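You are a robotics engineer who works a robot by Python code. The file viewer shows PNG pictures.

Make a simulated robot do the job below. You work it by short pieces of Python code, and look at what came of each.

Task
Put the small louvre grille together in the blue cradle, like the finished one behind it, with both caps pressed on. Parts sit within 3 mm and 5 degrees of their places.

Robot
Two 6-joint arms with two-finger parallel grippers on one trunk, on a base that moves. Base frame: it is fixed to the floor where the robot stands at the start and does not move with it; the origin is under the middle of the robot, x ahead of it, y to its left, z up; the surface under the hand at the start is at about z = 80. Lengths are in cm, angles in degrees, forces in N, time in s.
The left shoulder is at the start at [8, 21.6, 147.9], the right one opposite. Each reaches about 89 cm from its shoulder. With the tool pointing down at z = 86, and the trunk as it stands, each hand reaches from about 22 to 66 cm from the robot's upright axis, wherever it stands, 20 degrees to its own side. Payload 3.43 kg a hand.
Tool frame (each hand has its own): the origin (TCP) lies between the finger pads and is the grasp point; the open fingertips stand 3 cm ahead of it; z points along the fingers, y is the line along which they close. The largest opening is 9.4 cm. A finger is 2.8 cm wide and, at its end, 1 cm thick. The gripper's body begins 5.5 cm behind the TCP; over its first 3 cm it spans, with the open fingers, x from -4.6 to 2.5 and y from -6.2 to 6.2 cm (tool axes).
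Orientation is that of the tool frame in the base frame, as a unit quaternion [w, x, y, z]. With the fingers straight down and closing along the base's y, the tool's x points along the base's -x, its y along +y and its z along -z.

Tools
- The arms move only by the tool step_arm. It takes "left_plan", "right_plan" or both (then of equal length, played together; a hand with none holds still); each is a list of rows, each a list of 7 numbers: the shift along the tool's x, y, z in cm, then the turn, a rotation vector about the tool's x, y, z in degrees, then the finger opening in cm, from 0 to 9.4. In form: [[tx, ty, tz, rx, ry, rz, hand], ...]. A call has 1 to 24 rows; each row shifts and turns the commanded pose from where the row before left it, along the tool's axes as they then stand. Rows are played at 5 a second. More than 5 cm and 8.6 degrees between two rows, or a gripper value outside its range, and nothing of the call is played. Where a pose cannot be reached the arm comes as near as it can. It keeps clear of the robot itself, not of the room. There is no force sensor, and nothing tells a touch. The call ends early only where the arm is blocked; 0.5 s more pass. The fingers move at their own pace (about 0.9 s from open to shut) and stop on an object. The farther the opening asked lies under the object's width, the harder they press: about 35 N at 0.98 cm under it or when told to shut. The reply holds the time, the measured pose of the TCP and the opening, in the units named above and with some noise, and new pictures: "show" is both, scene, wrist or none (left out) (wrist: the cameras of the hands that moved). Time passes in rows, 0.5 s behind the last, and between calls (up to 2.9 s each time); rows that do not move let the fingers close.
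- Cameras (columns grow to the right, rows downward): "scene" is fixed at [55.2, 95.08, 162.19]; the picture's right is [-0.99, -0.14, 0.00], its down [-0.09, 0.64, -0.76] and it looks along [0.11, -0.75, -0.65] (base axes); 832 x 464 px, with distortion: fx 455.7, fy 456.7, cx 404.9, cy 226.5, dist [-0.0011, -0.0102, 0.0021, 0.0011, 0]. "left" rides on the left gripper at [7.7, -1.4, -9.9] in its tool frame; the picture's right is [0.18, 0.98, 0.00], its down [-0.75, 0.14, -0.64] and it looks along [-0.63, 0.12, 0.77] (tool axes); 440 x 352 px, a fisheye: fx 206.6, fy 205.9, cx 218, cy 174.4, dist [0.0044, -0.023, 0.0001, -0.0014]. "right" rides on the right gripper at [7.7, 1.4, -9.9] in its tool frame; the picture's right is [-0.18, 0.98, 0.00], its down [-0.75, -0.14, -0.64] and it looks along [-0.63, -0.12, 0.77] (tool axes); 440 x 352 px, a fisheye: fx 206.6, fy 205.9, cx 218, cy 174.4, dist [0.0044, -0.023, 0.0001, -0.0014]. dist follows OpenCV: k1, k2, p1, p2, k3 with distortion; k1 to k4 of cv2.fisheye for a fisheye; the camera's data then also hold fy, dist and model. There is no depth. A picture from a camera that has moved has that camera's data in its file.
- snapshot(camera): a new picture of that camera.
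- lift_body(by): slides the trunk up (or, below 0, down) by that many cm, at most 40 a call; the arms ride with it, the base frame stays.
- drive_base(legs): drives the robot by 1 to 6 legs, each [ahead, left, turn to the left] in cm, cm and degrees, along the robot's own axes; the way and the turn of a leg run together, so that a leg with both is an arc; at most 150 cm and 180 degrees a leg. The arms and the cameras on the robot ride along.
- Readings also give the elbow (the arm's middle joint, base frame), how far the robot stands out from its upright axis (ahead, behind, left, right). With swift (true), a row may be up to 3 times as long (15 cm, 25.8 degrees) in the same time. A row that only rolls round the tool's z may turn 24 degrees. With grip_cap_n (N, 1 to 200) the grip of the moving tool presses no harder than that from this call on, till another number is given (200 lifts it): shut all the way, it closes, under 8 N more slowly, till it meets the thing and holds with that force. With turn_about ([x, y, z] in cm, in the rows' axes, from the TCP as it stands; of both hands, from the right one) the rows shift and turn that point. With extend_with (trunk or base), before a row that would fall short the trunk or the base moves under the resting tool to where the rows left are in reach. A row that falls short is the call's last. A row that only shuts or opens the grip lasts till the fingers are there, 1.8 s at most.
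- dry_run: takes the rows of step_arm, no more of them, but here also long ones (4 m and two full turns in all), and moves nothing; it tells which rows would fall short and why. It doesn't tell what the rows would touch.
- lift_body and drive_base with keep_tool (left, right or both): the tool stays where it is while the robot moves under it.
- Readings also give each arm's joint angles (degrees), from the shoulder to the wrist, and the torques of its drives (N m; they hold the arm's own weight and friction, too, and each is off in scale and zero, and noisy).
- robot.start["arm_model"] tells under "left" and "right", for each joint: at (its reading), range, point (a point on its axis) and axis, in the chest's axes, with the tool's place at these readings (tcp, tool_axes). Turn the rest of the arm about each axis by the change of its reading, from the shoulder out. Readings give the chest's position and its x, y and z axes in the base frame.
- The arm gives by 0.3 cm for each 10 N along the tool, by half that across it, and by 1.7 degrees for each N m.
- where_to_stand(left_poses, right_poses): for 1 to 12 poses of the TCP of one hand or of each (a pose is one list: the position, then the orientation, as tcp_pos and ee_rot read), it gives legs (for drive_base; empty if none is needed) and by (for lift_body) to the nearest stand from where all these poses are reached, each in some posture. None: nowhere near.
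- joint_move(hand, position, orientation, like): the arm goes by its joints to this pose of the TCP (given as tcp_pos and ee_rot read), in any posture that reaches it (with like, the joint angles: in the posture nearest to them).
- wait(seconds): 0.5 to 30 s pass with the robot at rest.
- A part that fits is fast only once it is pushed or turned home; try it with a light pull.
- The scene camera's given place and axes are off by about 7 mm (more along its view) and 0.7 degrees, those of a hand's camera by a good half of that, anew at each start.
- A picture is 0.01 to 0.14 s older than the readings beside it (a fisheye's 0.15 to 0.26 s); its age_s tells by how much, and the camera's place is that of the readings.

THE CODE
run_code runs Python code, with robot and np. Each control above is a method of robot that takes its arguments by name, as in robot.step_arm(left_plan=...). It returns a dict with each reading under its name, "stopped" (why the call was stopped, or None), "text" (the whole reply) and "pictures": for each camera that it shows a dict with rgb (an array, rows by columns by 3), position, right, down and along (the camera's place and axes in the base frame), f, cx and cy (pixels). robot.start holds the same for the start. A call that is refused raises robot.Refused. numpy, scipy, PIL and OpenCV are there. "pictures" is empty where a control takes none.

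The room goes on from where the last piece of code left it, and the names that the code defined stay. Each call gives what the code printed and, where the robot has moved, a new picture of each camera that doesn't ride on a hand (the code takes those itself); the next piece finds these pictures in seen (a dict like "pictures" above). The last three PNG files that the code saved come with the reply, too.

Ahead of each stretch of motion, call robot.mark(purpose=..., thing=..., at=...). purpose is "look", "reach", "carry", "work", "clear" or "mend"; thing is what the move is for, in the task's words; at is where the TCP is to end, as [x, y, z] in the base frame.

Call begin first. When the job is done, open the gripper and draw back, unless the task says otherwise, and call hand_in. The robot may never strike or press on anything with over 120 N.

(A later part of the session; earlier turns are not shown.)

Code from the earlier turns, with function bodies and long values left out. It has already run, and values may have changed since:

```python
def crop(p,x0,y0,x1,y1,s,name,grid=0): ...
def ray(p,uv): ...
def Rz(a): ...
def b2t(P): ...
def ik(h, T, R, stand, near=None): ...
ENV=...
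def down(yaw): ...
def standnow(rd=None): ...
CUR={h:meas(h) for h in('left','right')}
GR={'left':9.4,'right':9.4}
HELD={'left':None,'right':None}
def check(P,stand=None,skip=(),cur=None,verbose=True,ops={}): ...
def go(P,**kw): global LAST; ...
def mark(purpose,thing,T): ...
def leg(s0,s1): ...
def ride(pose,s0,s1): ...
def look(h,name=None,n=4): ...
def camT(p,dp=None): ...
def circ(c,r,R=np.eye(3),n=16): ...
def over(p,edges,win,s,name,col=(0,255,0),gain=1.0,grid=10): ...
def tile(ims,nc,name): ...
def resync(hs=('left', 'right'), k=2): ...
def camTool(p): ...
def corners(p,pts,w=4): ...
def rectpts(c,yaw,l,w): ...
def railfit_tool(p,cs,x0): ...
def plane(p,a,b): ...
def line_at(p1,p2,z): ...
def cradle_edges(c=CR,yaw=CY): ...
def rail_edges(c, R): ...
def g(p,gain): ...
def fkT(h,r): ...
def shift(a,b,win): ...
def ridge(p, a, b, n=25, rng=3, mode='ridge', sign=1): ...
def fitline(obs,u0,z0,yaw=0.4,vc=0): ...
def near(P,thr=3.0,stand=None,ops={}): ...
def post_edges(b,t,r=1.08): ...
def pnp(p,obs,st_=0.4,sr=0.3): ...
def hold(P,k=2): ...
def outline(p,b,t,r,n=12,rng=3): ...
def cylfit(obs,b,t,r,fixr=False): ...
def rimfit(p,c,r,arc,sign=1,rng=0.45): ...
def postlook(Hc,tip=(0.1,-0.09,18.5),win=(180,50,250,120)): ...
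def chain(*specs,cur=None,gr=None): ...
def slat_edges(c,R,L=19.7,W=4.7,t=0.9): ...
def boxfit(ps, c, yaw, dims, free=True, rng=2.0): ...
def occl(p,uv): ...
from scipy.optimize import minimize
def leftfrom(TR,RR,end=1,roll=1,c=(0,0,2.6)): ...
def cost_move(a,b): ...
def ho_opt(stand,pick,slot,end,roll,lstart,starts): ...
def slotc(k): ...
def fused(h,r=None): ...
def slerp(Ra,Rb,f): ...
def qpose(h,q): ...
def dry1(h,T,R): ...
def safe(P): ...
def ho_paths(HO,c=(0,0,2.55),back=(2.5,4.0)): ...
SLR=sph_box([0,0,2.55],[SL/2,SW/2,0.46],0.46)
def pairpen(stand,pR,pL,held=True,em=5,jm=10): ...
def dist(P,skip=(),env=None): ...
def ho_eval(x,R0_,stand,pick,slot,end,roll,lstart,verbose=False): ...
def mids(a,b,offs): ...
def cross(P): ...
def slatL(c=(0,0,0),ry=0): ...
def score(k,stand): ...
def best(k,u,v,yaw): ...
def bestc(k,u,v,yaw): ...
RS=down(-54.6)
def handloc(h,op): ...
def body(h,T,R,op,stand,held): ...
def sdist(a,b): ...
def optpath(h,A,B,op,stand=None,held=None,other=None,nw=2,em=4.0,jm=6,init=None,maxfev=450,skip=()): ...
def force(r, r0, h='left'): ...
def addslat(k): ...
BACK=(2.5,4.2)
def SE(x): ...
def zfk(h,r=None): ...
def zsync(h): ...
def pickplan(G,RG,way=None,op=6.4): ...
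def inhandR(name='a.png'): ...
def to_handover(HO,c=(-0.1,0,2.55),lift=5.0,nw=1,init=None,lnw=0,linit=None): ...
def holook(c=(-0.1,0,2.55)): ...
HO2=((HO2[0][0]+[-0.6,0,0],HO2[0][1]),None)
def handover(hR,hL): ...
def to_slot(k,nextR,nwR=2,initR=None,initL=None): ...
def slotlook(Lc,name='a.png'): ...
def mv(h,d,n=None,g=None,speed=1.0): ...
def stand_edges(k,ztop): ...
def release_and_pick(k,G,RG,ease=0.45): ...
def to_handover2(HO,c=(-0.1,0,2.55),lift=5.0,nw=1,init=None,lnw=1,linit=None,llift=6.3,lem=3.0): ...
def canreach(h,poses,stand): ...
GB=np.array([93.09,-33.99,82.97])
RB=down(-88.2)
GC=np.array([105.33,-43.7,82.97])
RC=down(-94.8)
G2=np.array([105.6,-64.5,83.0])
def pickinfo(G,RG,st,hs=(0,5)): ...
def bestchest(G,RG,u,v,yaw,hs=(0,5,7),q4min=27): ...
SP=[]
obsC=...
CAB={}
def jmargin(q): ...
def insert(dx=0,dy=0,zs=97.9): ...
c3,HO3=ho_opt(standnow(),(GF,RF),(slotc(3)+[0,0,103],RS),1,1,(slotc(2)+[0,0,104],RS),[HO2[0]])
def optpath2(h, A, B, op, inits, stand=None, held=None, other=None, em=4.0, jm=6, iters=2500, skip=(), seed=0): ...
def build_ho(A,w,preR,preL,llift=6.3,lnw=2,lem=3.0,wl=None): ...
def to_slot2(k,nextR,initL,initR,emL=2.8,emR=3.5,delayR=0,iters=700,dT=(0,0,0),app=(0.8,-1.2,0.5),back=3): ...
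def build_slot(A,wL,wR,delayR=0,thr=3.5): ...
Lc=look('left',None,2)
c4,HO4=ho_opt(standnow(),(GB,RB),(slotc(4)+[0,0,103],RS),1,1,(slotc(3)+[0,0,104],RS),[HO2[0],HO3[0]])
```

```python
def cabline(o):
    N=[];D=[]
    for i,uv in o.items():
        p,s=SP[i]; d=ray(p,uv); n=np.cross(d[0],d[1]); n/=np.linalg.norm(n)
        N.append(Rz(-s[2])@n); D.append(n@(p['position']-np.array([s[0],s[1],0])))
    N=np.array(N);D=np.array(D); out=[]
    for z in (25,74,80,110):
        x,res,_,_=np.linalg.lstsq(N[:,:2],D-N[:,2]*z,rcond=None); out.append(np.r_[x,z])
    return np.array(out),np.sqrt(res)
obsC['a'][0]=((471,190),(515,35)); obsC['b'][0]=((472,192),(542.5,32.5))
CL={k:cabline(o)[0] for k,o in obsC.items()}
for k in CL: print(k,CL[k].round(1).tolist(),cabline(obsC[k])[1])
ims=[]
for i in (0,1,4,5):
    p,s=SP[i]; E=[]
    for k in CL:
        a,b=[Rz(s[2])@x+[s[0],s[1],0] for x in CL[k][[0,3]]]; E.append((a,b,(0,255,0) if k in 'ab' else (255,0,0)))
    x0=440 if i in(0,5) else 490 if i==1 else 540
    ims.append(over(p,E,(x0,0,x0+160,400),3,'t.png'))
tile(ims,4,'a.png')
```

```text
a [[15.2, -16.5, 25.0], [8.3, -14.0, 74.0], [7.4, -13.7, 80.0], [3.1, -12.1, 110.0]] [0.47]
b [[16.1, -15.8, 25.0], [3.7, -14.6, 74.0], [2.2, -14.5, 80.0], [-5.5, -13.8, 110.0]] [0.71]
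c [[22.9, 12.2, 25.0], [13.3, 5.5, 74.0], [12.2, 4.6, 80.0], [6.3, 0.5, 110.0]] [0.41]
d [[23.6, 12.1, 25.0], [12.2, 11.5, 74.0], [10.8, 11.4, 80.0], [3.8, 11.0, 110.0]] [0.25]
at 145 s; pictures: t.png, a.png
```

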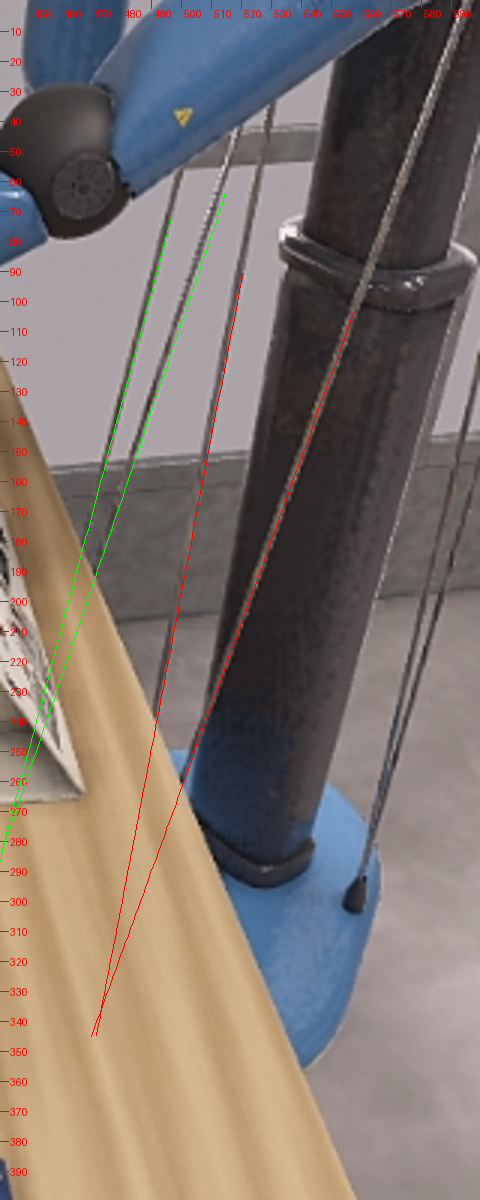

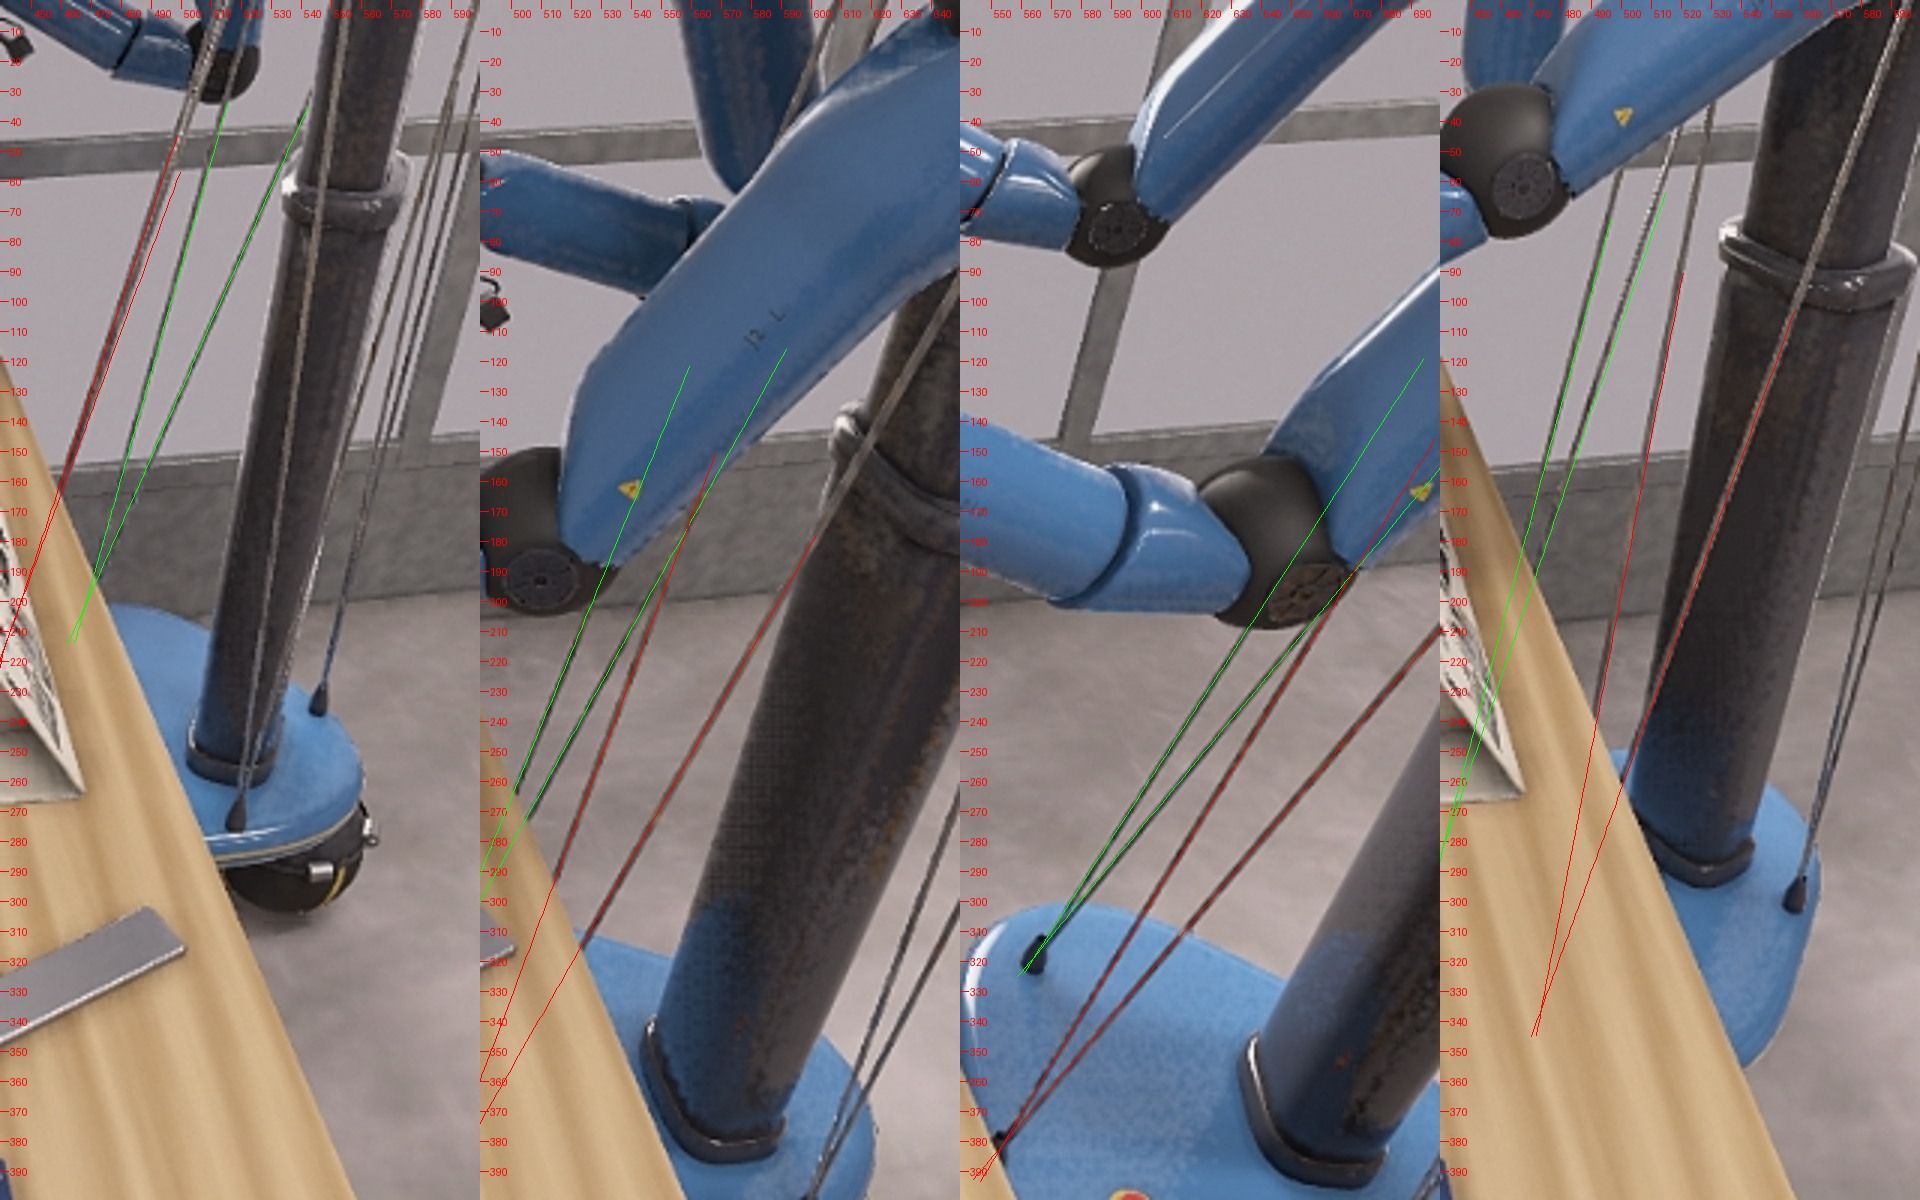

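```python
print(ENV['wall'],ENV['white'],ENV['cap2'],ENV['b1'],ENV['model'])
S_C=(27.8,-42,40,137)
for G,R_,op in ((GC,RC,6.4),(GC,RC,5.8),(G2,down(-90),4.6)):
    q,a,b=body('right',G,R_,op,S_C,None); print(q.round(),dist(a),[(k,dist(b,env={k:ENV[k]})[0]) for k in('wall','white','model','b1')])
cB=(0.08,0,2.55)
preR,preL,hR,hL=ho_paths(HO4,c=cB,back=BACK)
A=(CUR['right'][0]+[0,0,5],CUR['right'][1]); B=(preR[0]-0.8*preR[1][:,0],preR[1])
_,a,b=body('left',*preL,3.2,standnow(),None); ob=np.vstack([a,b])
w=optpath2('right',A,B,4.7,[[[0,0,0],[0,0,0]],[[2,-2,0],[3,-3,0]]],held=SLR,em=3.5,iters=700,other=(lambda f:ob,3.0))
P=build_ho(A,w,preR,preL,lnw=1); print([p[0].round(0).tolist() for p in P['right']])
```

```text
(array([120.85,   0.  , 125.  ]), array([  9.15, 200.  , 125.  ]), array([[1., 0., 0.],
       [0., 1., 0.],
       [0., 0., 1.]])) (array([103.5, -58. ,  81.3]), array([1.3, 1.5, 1.3]), array([[1., 0., 0.],
       [0., 1., 0.],
       [0., 0., 1.]])) (array([105.55, -64.5 ,  81.1 ]), array([1.55, 1.5 , 1.1 ]), array([[1., 0., 0.],
       [0., 1., 0.],
       [0., 0., 1.]])) (array([105.8 , -26.85,  80.75]), array([1.8 , 1.85, 0.75]), array([[1., 0., 0.],
       [0., 1., 0.],
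       [0., 0., 1.]])) (array([106.1 ,   8.25,  91.5 ]), array([ 2.6 , 23.45, 11.5 ]), array([[1., 0., 0.],
       [0., 1., 0.],
       [0., 0., 1.]]))
[ 30.  45.   0.  33.   0. -78. 104.] (2.17, 'wall') [('wall', 1.26), ('white', 11.4), ('model', 17.75), ('b1', 11.7)]
[ 30.  45.   0.  33.   0. -78. 104.] (2.17, 'wall') [('wall', 1.26), ('white', 11.4), ('model', 17.75), ('b1', 11.7)]
[ 51.  47.   0.  28.   0. -75.  79.] (1.9, 'wall') [('wall', 1.1), ('white', 3.6), ('model', 38.4), ('b1', 27.59)]
right path cost 9.6 (straight 8.1) it 439 [[99.0, -36.0, 99.0], [94.0, -35.0, 105.0]]
left path cost 5.2 (straight 4.7) [[87.0, -9.0, 113.0]]
left joint (6.3, 'j6', 6) arm (8.17, 'sheet', 0) hand (0.77, 'slat2', 0) held (99,) dq 9 q [ -23.   64.    0.   34.   34. -104.  -36.]
right joint (16.6, 'j4', 0) arm (3.05, 'sheet', 1) hand (0.95, 'table', 0) held (0.94, 'table', 0) dq 11 q [ 10.  -6.   0. 115.  31. -56. 127.]
rows 12 between arms 9.1
right near {('hand', 'table'): (0.95, 0), ('held', 'table'): (0.94, 0), ('arm', 'sheet'): (3.05, 1)}
left near {('hand', 'slat2'): (0.77, 0), ('hand', 'slat3'): (1.1, 0)}
held part to other hand [26.1, 26.1, 26.0, 25.3, 24.1, 20.5, 16.4, 12.3, 7.9, 4.7, 2.9, 2.5]
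[[11.0, 29.0, -68.0], [12.0, 26.0, -75.0], [14.0, 23.0, -80.0], [17.0, 23.0, -83.0], [21.0, 23.0, -84.0], [23.0, 18.0, -84.0], [24.0, 13.0, -83.0], [25.0, 7.0, -80.0], [20.0, 1.0, -72.0], [15.0, -4.0, -62.0], [11.0, -6.0, -57.0], [10.0, -6.0, -56.0]]
[[93.0, -34.0, 84.0], [93.0, -34.0, 86.0], [95.0, -34.0, 90.0], [97.0, -35.0, 94.0], [99.0, -36.0, 98.0], [98.0, -36.0, 101.0], [96.0, -36.0, 103.0], [94.0, -34.0, 105.0], [92.0, -31.0, 107.0], [90.0, -27.0, 109.0], [89.0, -25.0, 110.0], [88.0, -25.0, 110.0]]
at 145 s; pictures: scene
```

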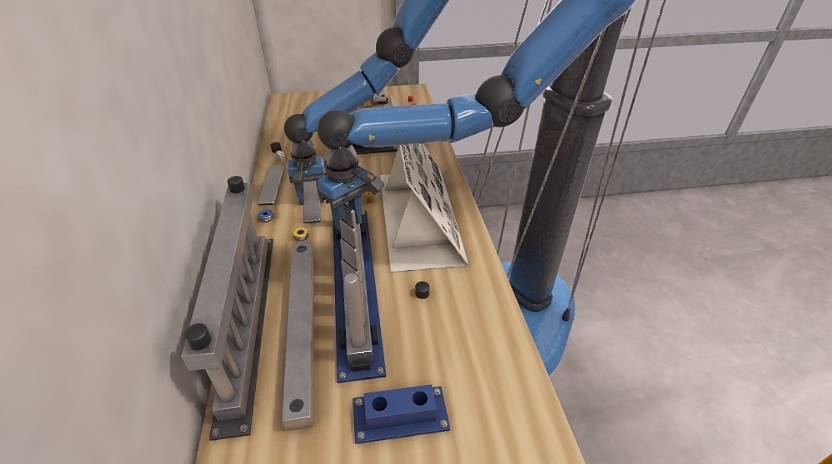

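```python
w=optpath2('right',A,B,4.7,[[[0,0,0],[0,0,0]],[[2,-2,0],[2,-2,0]]],held=SLR,em=3.0,iters=700,other=(lambda f:ob,3.0))
P=build_ho(A,w,preR,preL,lnw=1); print([p[0].round(0).tolist() for p in P['right']])
c_=check(P,verbose=False); assert c_['right'][1][0]>2.5
mark('carry','slat',P['right'][-1][0]); r=go(hold(P,2)); Lc,Rc=holook(cB)
```

```text
right path cost 9.5 (straight 8.1) it 316 [[97.0, -31.0, 98.0], [96.0, -28.0, 104.0]]
left path cost 5.2 (straight 4.7) [[87.0, -9.0, 113.0]]
left joint (6.3, 'j6', 6) arm (8.17, 'sheet', 0) hand (0.77, 'slat2', 0) held (99,) dq 9 q [ -23.   64.    0.   34.   34. -104.  -36.]
right joint (16.6, 'j4', 0) arm (3.0, 'sheet', 2) hand (0.95, 'table', 0) held (0.94, 'table', 0) dq 12 q [ 10.  -6.   0. 115.  31. -56. 127.]
rows 12 between arms 7.5
right near {('hand', 'table'): (0.95, 0), ('held', 'table'): (0.94, 0), ('arm', 'sheet'): (3.0, 2)}
left near {('hand', 'slat2'): (0.77, 0), ('hand', 'slat3'): (1.1, 0)}
held part to other hand [26.1, 26.0, 25.1, 22.6, 19.8, 16.1, 12.4, 9.0, 6.0, 3.7, 2.7, 2.5]
[[11.0, 29.0, -68.0], [11.0, 26.0, -75.0], [12.0, 23.0, -81.0], [14.0, 21.0, -82.0], [15.0, 20.0, -83.0], [16.0, 17.0, -81.0], [16.0, 13.0, -78.0], [16.0, 9.0, -74.0], [14.0, 3.0, -68.0], [12.0, -3.0, -61.0], [10.0, -6.0, -57.0], [10.0, -6.0, -56.0]]
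[[93.0, -34.0, 84.0], [93.0, -34.0, 86.0], [94.0, -33.0, 90.0], [95.0, -33.0, 94.0], [96.0, -32.0, 97.0], [96.0, -30.0, 100.0], [96.0, -29.0, 102.0], [95.0, -28.0, 105.0], [92.0, -27.0, 107.0], [90.0, -26.0, 108.0], [89.0, -25.0, 110.0], [88.0, -25.0, 110.0]]
t 148.2 stopped None stand [ 29.39 -29.37  25.05 149.8 ]
  right [ 88.29 -24.53 110.12] err [-0.07  0.13  0.04] [-0.2   0.29  0.4 ] grip 4.71 q [9.7, -5.9, 0.0, 115.1, 31.3, -56.8, 127.0] tq [-0.03, 6.72, -0.16, 8.14, 0.62, 0.97, -0.06]
  left [ 91.4  -15.02 120.88] err [-0.    0.04  0.09] [ 0.23  0.07 -0.19] grip 3.18 q [-22.8, 63.5, 0.0, 34.7, 34.3, -103.9, -35.6] tq [0.39, 23.35, -0.92, 6.8, 0.59, 0.0, 0.07]
left cam-derived minus reading [ 0.01 -0.13  0.01]
right cam-derived minus reading [ 0.16 -0.02  0.37]
slat end in left axes [0.05 0.06 4.32] axis [-0.3  -0.24 57.3 ]
at 148 s; pictures: scene, t.png, a.png
```

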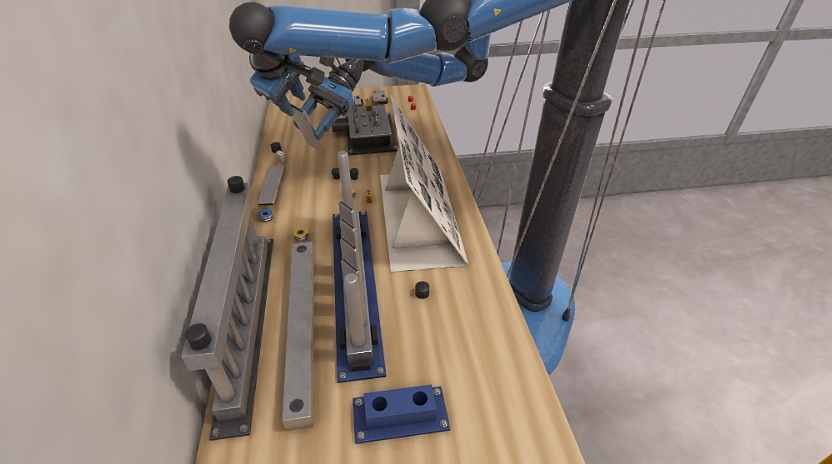

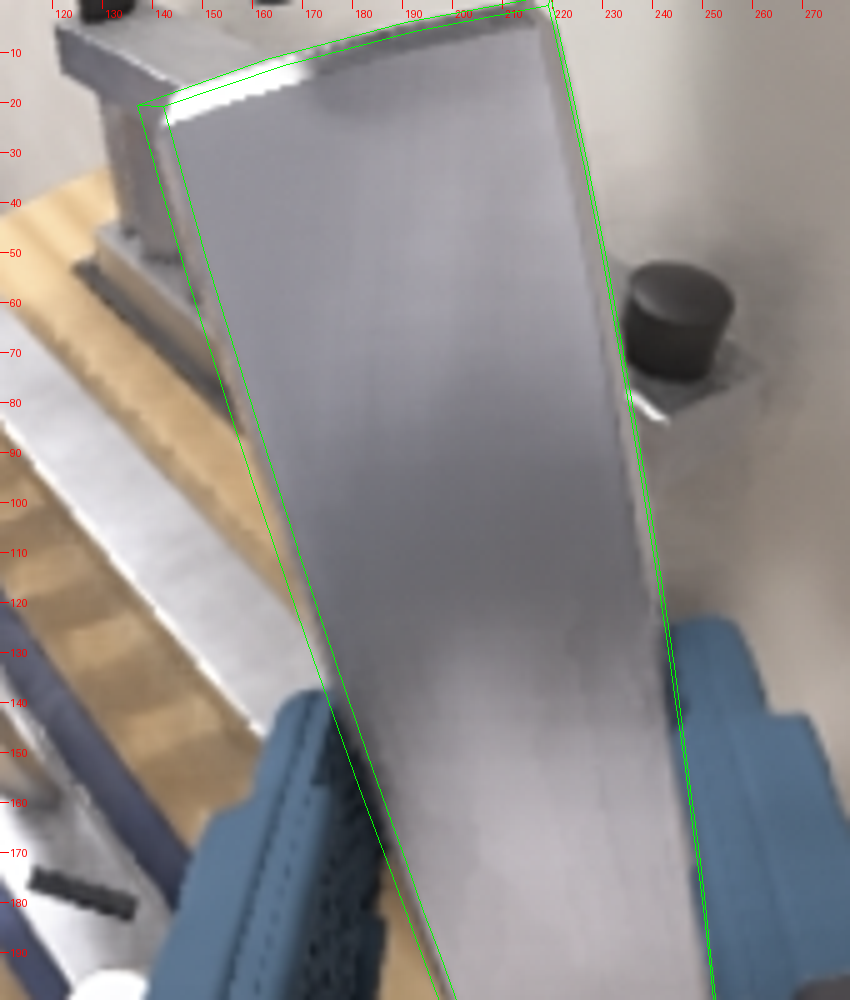

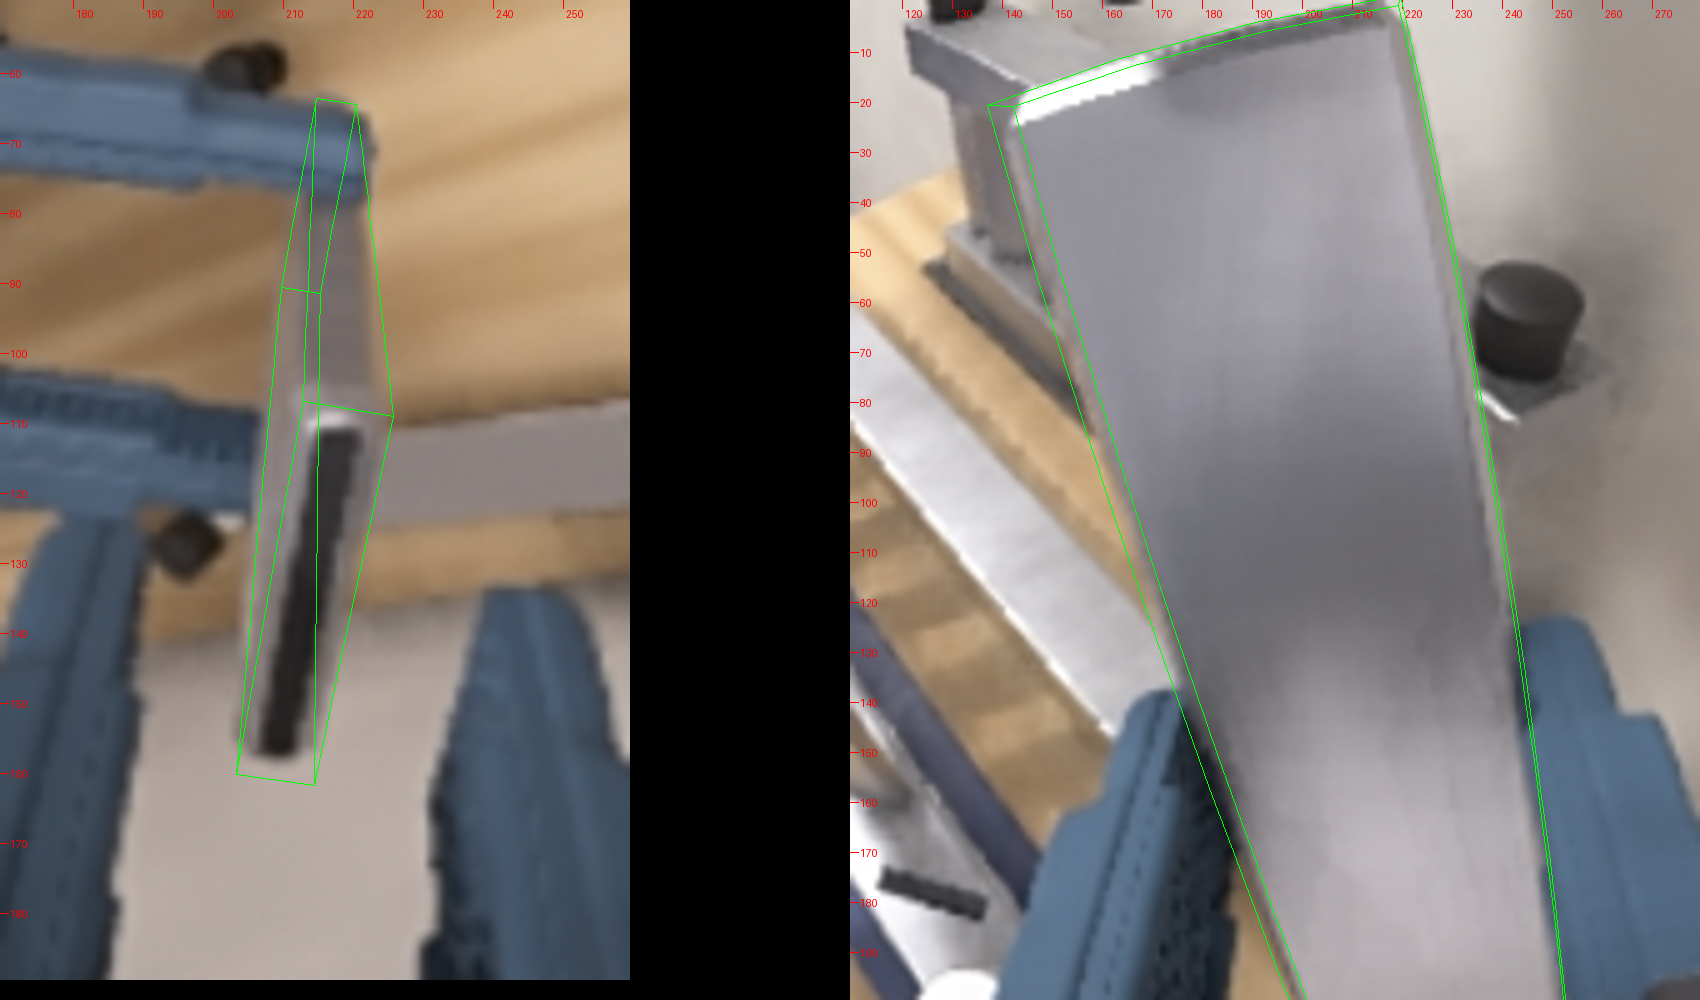

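```python
hL2=(hL[0]+hL[1]@np.array([0.14,0.0,0.0]),hL[1])
handover(hR,hL2); resync(k=3)
Lc=look('left',None,3); over(camTool(Lc),slatL(),(170,50,260,230),5,'a.png')
s0=standnow(); preC=ride((GC+[-3.5,0,8],RC),S_C,s0); print(preC[0],ik('right',*preC,s0).round())
TS,A,wL,wR=to_slot2(4,preC,[[[0,2,2],[1,1,3]],[[2,3,1],[3,2,3]]],[[[0,0,0]],[[0,-2,1]]])
P=build_slot(A,wL,wR,delayR=0)
for h in P: print([p[0].round(0).tolist() for p in P[h]])
```

```text
t 150.0 stopped None stand [ 29.43 -29.36  25.05 149.8 ]
  right [ 88.61 -23.15 112.19] err [-0.    0.12  0.05] [-0.11  0.21  0.3 ] grip 4.71 q [7.4, -4.1, 0.0, 116.9, 28.3, -58.8, 131.2] tq [-0.1, 6.06, 0.1, 7.46, 0.34, 1.12, -0.07]
  left [ 90.95 -17.38 117.2 ] err [ 0.08 -0.08 -0.08] [ 0.28 -0.04 -0.04] grip 1.39 q [-24.7, 61.6, 0.0, 32.4, 33.9, -99.3, -36.3] tq [0.17, 23.65, -1.07, 6.54, 0.85, -0.49, 0.18]
t 150.8 stopped None stand [ 29.42 -29.37  25.05 149.8 ]
  right [ 88.64 -23.15 112.14] err [ 0.03  0.12 -0.  ] [-0.11  0.21  0.3 ] grip 6.41 q [7.5, -4.0, 0.0, 116.8, 28.4, -58.8, 131.1] tq [-0.52, 6.64, -0.03, 7.54, 0.5, 0.9, -0.01]
left cam-derived minus reading [ 0.01 -0.04  0.34]
[100.5  -50.11 103.77] [  30.   33.    0.   68.    0. -101.  105.]
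left path cost 5.4 (straight 4.5) it 249 [[89.0, -13.0, 113.0], [86.0, -10.0, 110.0]]
right path cost 8.8 (straight 7.4) it 93 [[94.0, -38.0, 109.0]]
left joint (10.1, 'j6', 5) arm (10.13, 'sheet', 8) hand (2.43, 'slat3', 8) held (0.78, 'rail', 8) dq 10 q [ -28.   33.    0.   68.   -0. -100.  -52.]
right joint (12.4, 'j6', 8) arm (5.54, 'sheet', 5) hand (4.68, 'wall', 10) held (99,) dq 10 q [  30.   33.    0.   68.    0. -101.  105.]
rows 11 between arms 4.1
left near {('held', 'postR'): (3.08, 3), ('held', 'slat3'): (2.55, 8), ('hand', 'slat3'): (2.43, 8), ('held', 'rail'): (0.78, 8)}
right near {}
held part to other hand [0.9, 1.9, 3.2, 6.8, 13.9, 21.4, 27.0, 32.0, 35.1, 35.9, 36.0]
[[91.0, -17.0, 117.0], [91.0, -17.0, 117.0], [91.0, -17.0, 117.0], [90.0, -15.0, 115.0], [89.0, -13.0, 112.0], [86.0, -10.0, 110.0], [84.0, -10.0, 106.0], [83.0, -10.0, 104.0], [82.0, -9.0, 103.0], [82.0, -9.0, 103.0], [82.0, -9.0, 103.0]]
[[88.0, -24.0, 113.0], [87.0, -25.0, 113.0], [88.0, -28.0, 112.0], [90.0, -31.0, 111.0], [92.0, -35.0, 110.0], [94.0, -38.0, 108.0], [96.0, -42.0, 107.0], [98.0, -45.0, 106.0], [99.0, -48.0, 105.0], [100.0, -50.0, 104.0], [100.0, -50.0, 104.0]]
at 151 s; pictures: scene, a.png
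```

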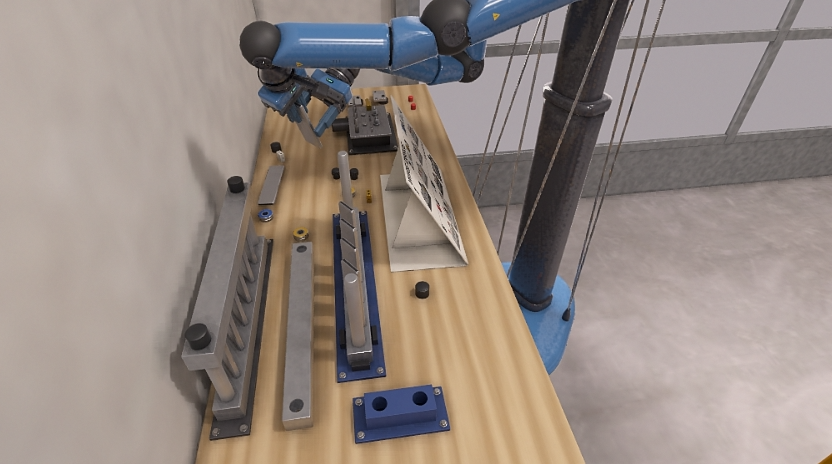

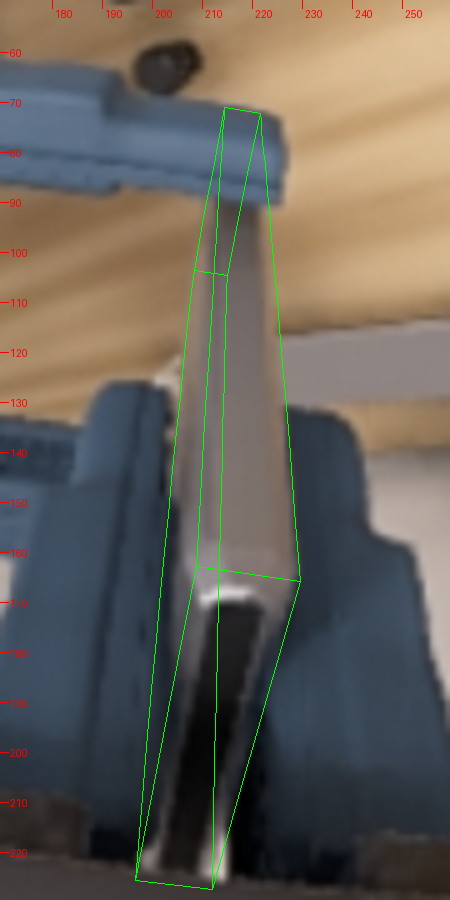

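```python
mark('carry','slat',TS); r=go(hold(P,1)); r0=r
Lc=look('left',None,4); Rc=look('right','C1',4); print(b2t(Lc['T'])-TS,b2t(Rc['T'])-CUR['right'][0])
over(camT(Rc),SE([GC[0],GC[1],-94.8])+circ(np.array([105.6,-64.5,82.05]),1.5,np.eye(3)),(100,0,360,260),4,'b.png'); slotlook(Lc,'a.png')
```

```text
t 153.8 stopped None stand [ 29.42 -29.35  25.05 149.8 ]
  left [ 82.17  -9.48 103.06] err [ 0.01 -0.28 -0.02] [0.   0.   0.17] grip 1.39 q [-28.1, 33.1, 0.0, 67.5, 0.0, -100.5, -51.3] tq [0.42, 19.0, -1.44, 7.02, 0.03, 0.09, 0.09]
  right [100.54 -50.27 103.74] err [ 0.04 -0.16 -0.03] [ 0.05  0.15 -0.06] grip 6.41 q [30.0, 33.5, 0.0, 67.9, 0.0, -101.4, 104.9] tq [0.11, 16.31, 0.05, 7.2, 0.18, 0.13, -0.09]
left cam-derived minus reading [-0.02  0.    0.02]
right cam-derived minus reading [0.06 0.13 0.09]
[-0.   -0.28 -0.01] [ 0.07 -0.1   0.01]
at 154 s; pictures: scene, b.png, t.png, a.png
```

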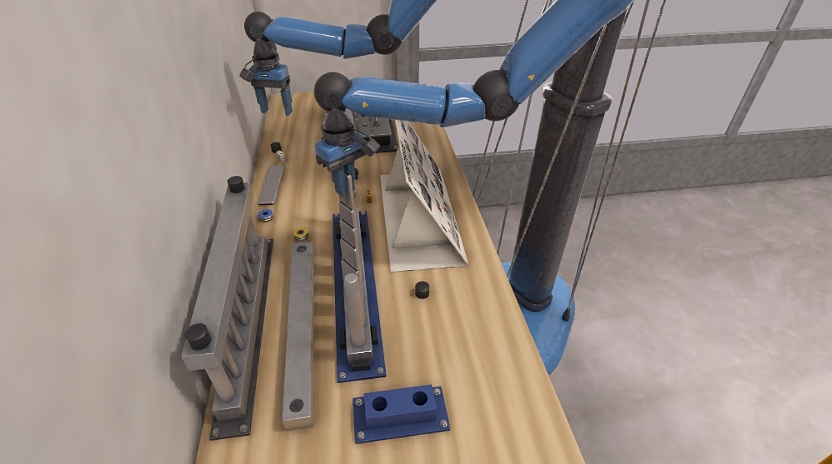

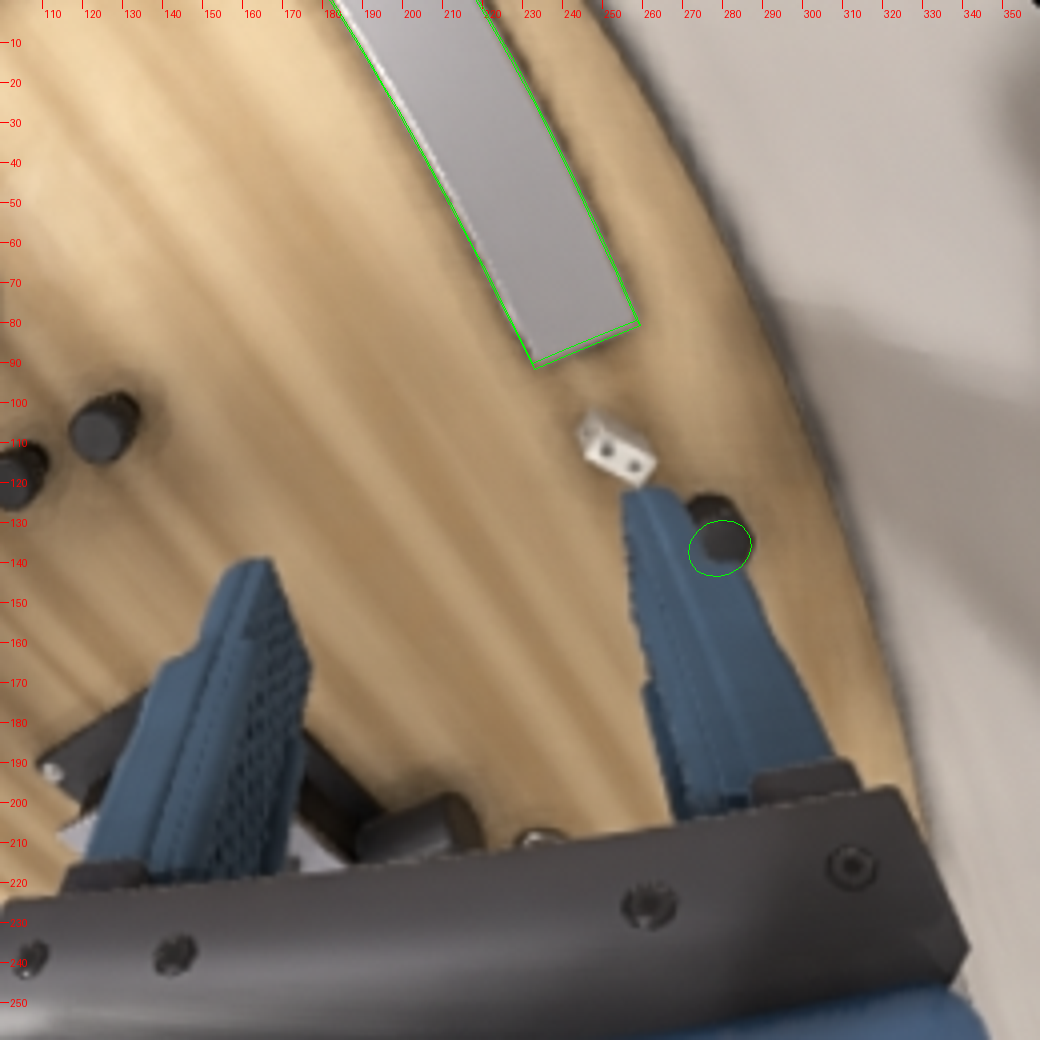

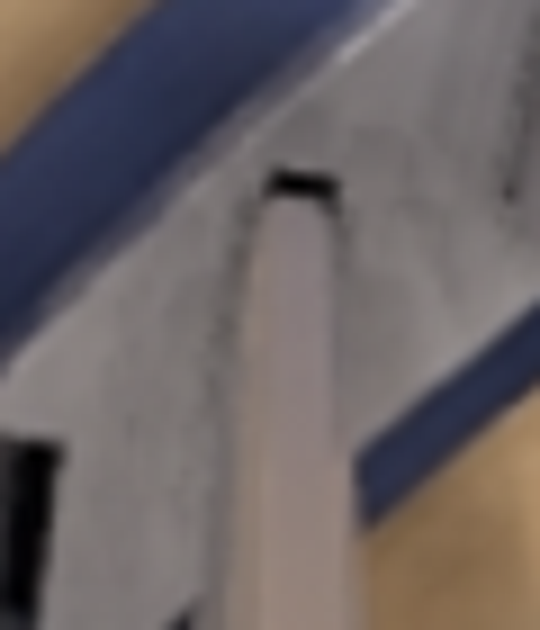

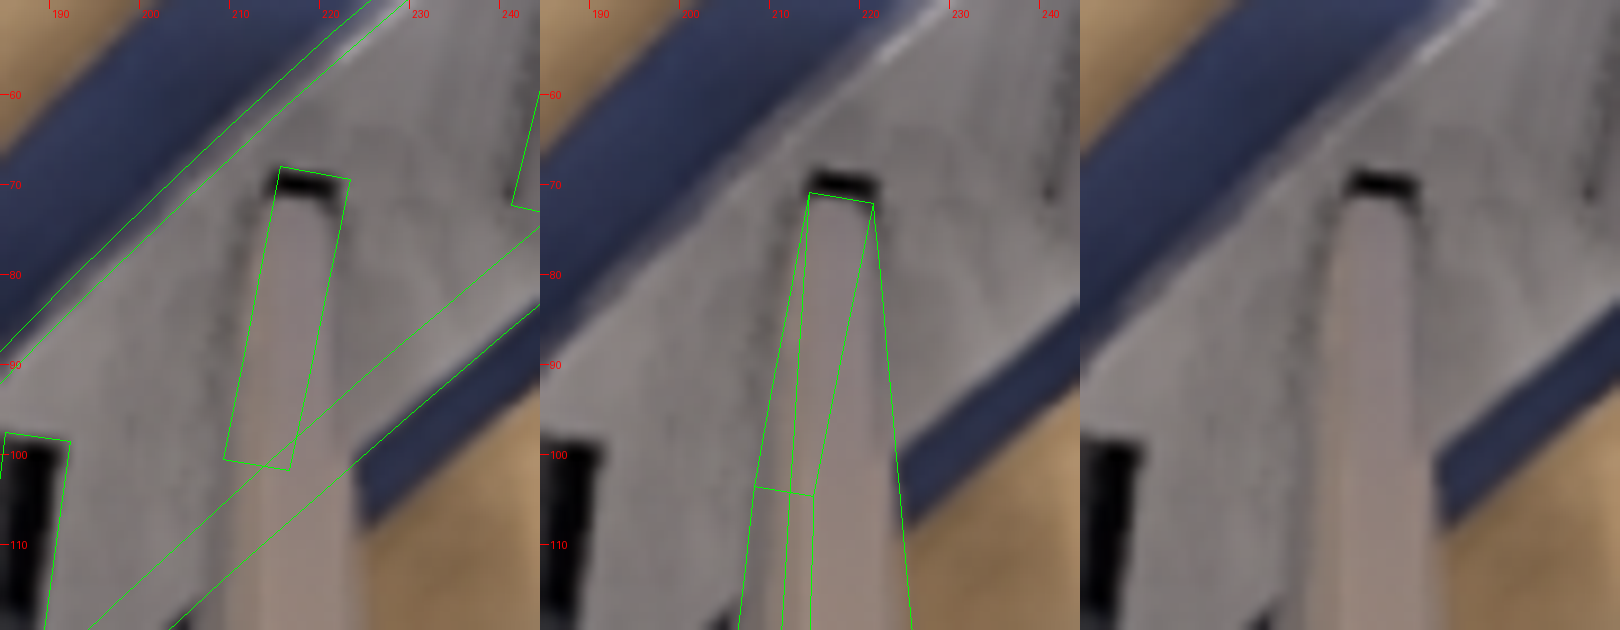

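```python
near({'left':[(np.r_[TS[:2],97.9],RS,3.2)]},3)
r=insert(0.07,0.06,zs=97.9)
```

```text
left near {('hand', 'slat3'): (0.95, 0), ('held', 'table'): (0.4, 0), ('held', 'rail'): (-2.3, 0), ('held', 'slat3'): (2.55, 0)}
t 154.8 stopped None stand [ 29.42 -29.37  25.05 149.8 ]
  left [ 82.04  -9.24 101.37] err [-0.13 -0.13 -0.01] [0.07 0.09 0.17] grip 1.39 q [-28.0, 33.0, 0.0, 64.6, -0.1, -97.6, -51.4] tq [0.05, 19.23, -1.11, 6.98, 0.03, 0.15, 0.13]
(np.float64(0.2), np.float64(-0.4))
t 155.9 stopped None stand [ 29.19 -29.44  25.04 149.83]
  left [82.24 -9.33 98.37] err [ 0.07 -0.22  0.47] [0.16 0.03 0.17] grip 1.39 q [-28.1, 33.2, 0.0, 58.4, -0.1, -91.7, -51.4] tq [-0.02, 14.54, -1.27, 5.11, 0.03, 0.28, 0.14]
(np.float64(6.0), np.float64(8.1)) z fk 98.15386010836923
left cam-derived minus reading [-0.03  0.02 -0.01]
[82.23 -9.32 98.36]
at 156 s; pictures: scene, b.png
```

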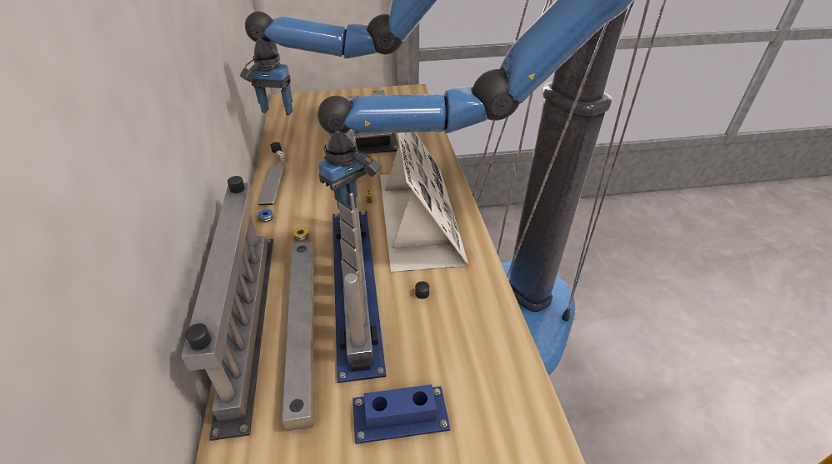

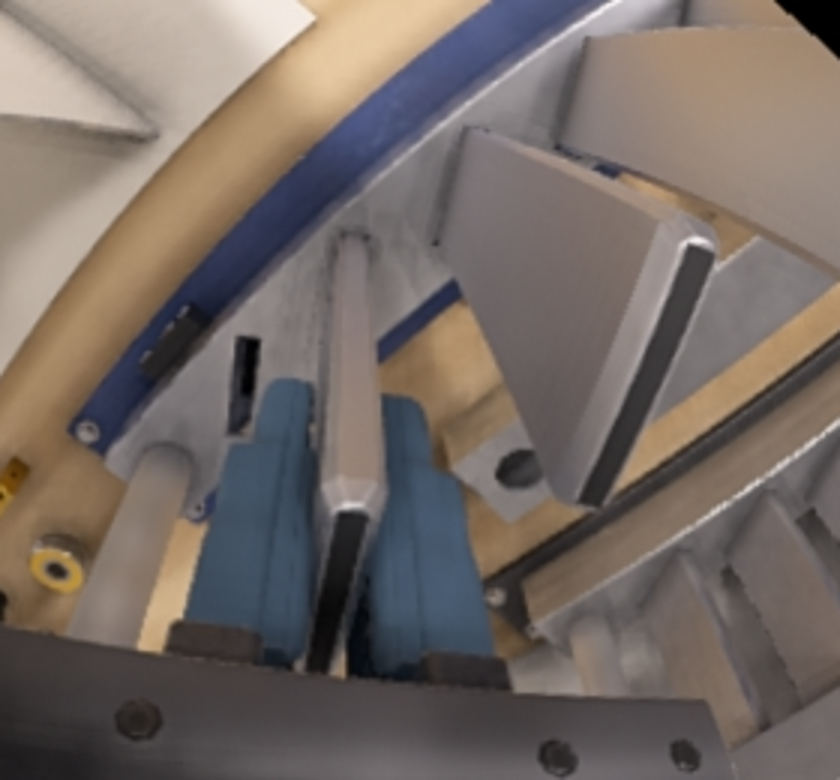

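```python
addslat(4)
c5,HO5=ho_opt(S_C,(GC,RC),(slotc(5)+[0,0,103],RS),1,1,(np.array([85,-25,108.]),HO2 and RS),[HO2[0],HO3[0],HO4[0]]); print(c5)
preR,preL,hR,hL=ho_paths(HO5,c=cB,back=BACK)
s0=standnow(); preLd=ride(preL,S_C,s0); print(preL[0],preLd[0],ik('left',*preLd,s0).round())
def ridecheck(c0,s0,s1,n=5,held=None):
    for f in np.linspace(0,1,n+1)[1:]:
        s=tuple(np.array(s0)+(np.array(s1)-np.array(s0))*f); o=[]
        for h in c0:
            T,R=ride(c0[h],s0,s); q,a,b=body(h,T,R,GR[h] if GR[h]>0 else 3,s,HELD[h]); o.append((h,T.round(0).tolist(),dist(a),dist(b)))
        print(round(f,2),o)
HELD['left']=None
Sm=S_C[:3]+(s0[3],); c0={'left':preLd,'right':CUR['right']}
ridecheck(c0,s0,Sm); ridecheck({h:ride(c0[h],s0,Sm) for h in c0},Sm,S_C,3)
print(leg(s0,Sm))
```

```text
cost 14.1 pen 0.0 0.0 0.0 TR [ 84.41 -43.53 109.36] zR [ 0.47  0.7  -0.53] xR [0.05 0.58 0.81] TL [ 85.99 -37.25 114.25] xL [-0.88  0.41 -0.24] 
   [('right', [50.0, -3.0, 0.0, 137.0, 51.0, -97.0, 123.0], (8.87, 'sheet')), ('left', [-44.0, 70.0, 0.0, 32.0, 36.0, -100.0, -18.0], (15.58, 'postR')), 14.75] 
   [('right', [53.0, -4.0, 0.0, 135.0, 52.0, -96.0, 118.0], (9.45, 'sheet')), ('left', [-42.0, 72.0, 0.0, 33.0, 37.0, -104.0, -17.0], (16.6, 'postR')), 14.76]
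14.127428145398298
[ 86.2  -34.76 117.72] [ 87.48 -37.52 130.55] [ -42.   72.    0.   33.   37. -104.  -17.]
0.2 [('left', [88.0, -37.0, 131.0], (16.49, 'wall'), (17.49, 'wall')), ('right', [101.0, -49.0, 104.0], (6.3, 'wall'), (4.38, 'wall'))]
0.4 [('left', [87.0, -36.0, 131.0], (17.19, 'wall'), (17.87, 'wall')), ('right', [102.0, -48.0, 104.0], (5.79, 'wall'), (4.28, 'wall'))]
0.6 [('left', [87.0, -36.0, 131.0], (18.06, 'wall'), (18.4, 'wall')), ('right', [102.0, -46.0, 104.0], (5.48, 'wall'), (4.4, 'wall'))]
0.8 [('left', [87.0, -35.0, 131.0], (19.09, 'wall'), (19.11, 'wall')), ('right', [102.0, -45.0, 104.0], (5.37, 'wall'), (4.41, 'wall'))]
1.0 [('left', [86.0, -35.0, 131.0], (20.29, 'wall'), (19.99, 'wall')), ('right', [102.0, -44.0, 104.0], (5.47, 'wall'), (4.56, 'wall'))]
0.33 [('left', [86.0, -35.0, 126.0], (20.29, 'wall'), (19.99, 'wall')), ('right', [102.0, -44.0, 99.0], (5.47, 'wall'), (4.56, 'wall'))]
0.67 [('left', [86.0, -35.0, 122.0], (20.29, 'wall'), (19.78, 'postR')), ('right', [102.0, -44.0, 95.0], (3.33, 'sheet'), (4.56, 'wall'))]
1.0 [('left', [86.0, -35.0, 118.0], (17.74, 'sheet'), (16.69, 'postR')), ('right', [102.0, -44.0, 91.0], (0.68, 'sheet'), (4.56, 'wall'))]
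[-7.947120069810238, -9.876665670524496, 14.95745143157557]
at 156 s; pictures: none, as the robot has not moved
```

```python
for v,cz in ((-44,137),(-45.5,136.5),(-47,136)):
    st_=(27.8,v,40,cz); T,R=ride(CUR['right'],s0,st_); q,a,b=body('right',T,R,6.4,st_,None)
    print(st_,T.round(1),dist(a,('wall',)),dist(b),[ (lambda q,a,b:(q[3].round(),dist(a,('wall',))[0]))(*body('right',GC+[0,0,dz],RC,6.4,st_,None)) for dz in (0,3,6)],
          ik('right',G2,down(-90),st_)[3].round(), ik('left',slotc(5)+[0,0,104.6],RS,st_).round())
S_C=(27.8,-46,40,136.3)
def ho_eval2(x,*a):
    return ho_eval(x,*a)+0.12*(x[2]-100)+0.04*abs(x[1]+30)
best=None
for T0,R0_ in (HO5[0],HO2[0]):
    x0=np.r_[T0,0,0,0]; ar=(R0_,S_C,(GC,RC),(slotc(5)+[0,0,103],RS),1,1,(np.array([85,-25,108.]),RS))
    s=minimize(ho_eval2,x0,args=ar,method='Nelder-Mead',options=dict(maxfev=600,initial_simplex=np.vstack([x0,x0+6*np.eye(6)])))
    print(s.fun); H=ho_eval(s.x,*ar,True)
    if best is None or s.fun<best[0]: best=(s.fun,H)
HO5=best[1]
```

```text
(27.8, -44, 40, 137) [102.  -45.6  90.9] (2.43, 'sheet') (4.56, 'wall') [(np.float64(30.0), 7.04), (np.float64(42.0), 5.32), (np.float64(49.0), 4.7)] 32.0 [ -33.   53.    0.   55.   -0. -109.  -61.]
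(27.8, -45.5, 40, 136.5) [102.  -47.1  90.4] (3.67, 'sheet') (4.56, 'wall') [(np.float64(29.0), 7.33), (np.float64(41.0), 5.72), (np.float64(49.0), 5.16)] 36.0 [ -32.   54.    0.   55.   -0. -109.  -63.]
(27.8, -47, 40, 136) [102.  -48.6  89.9] (5.01, 'sheet') (4.56, 'wall') [(np.float64(28.0), 7.76), (np.float64(41.0), 6.21), (np.float64(48.0), 5.69)] 39.0 [ -31.   55.    0.   54.   -0. -109.  -64.]
14.722282933847664
 cost 13.8 pen 0.0 0.0 0.0 TR [ 83.94 -35.84 105.48] zR [ 0.52  0.74 -0.44] xR [0.06 0.48 0.88] TL [ 85.72 -30.3  111.12] xL [-0.85  0.48 -0.2 ] 
   [('right', [26.0, -9.0, 0.0, 133.0, 38.0, -71.0, 132.0], (5.0, 'sheet')), ('left', [-37.0, 69.0, 0.0, 32.0, 29.0, -105.0, -29.0], (8.84, 'postR')), 9.85] 
   [('right', [28.0, -12.0, 0.0, 131.0, 41.0, -69.0, 127.0], (5.0, 'sheet')), ('left', [-35.0, 73.0, 0.0, 31.0, 29.0, -108.0, -29.0], (10.05, 'postR')), 9.83]
14.766771545353032
 cost 14.0 pen 0.0 0.0 0.0 TR [ 83.62 -36.23 104.18] zR [ 0.48  0.72 -0.5 ] xR [0.06 0.54 0.84] TL [ 85.31 -30.24 109.38] xL [-0.87  0.43 -0.22] 
   [('right', [26.0, -9.0, 0.0, 132.0, 37.0, -75.0, 130.0], (5.0, 'sheet')), ('left', [-36.0, 67.0, 0.0, 32.0, 33.0, -103.0, -28.0], (7.75, 'postR')), 9.11] 
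   [('right', [29.0, -11.0, 0.0, 130.0, 40.0, -73.0, 125.0], (5.08, 'sheet')), ('left', [-34.0, 70.0, 0.0, 32.0, 34.0, -107.0, -28.0], (8.35, 'postR')), 9.09]
at 156 s; pictures: none, as the robot has not moved
```

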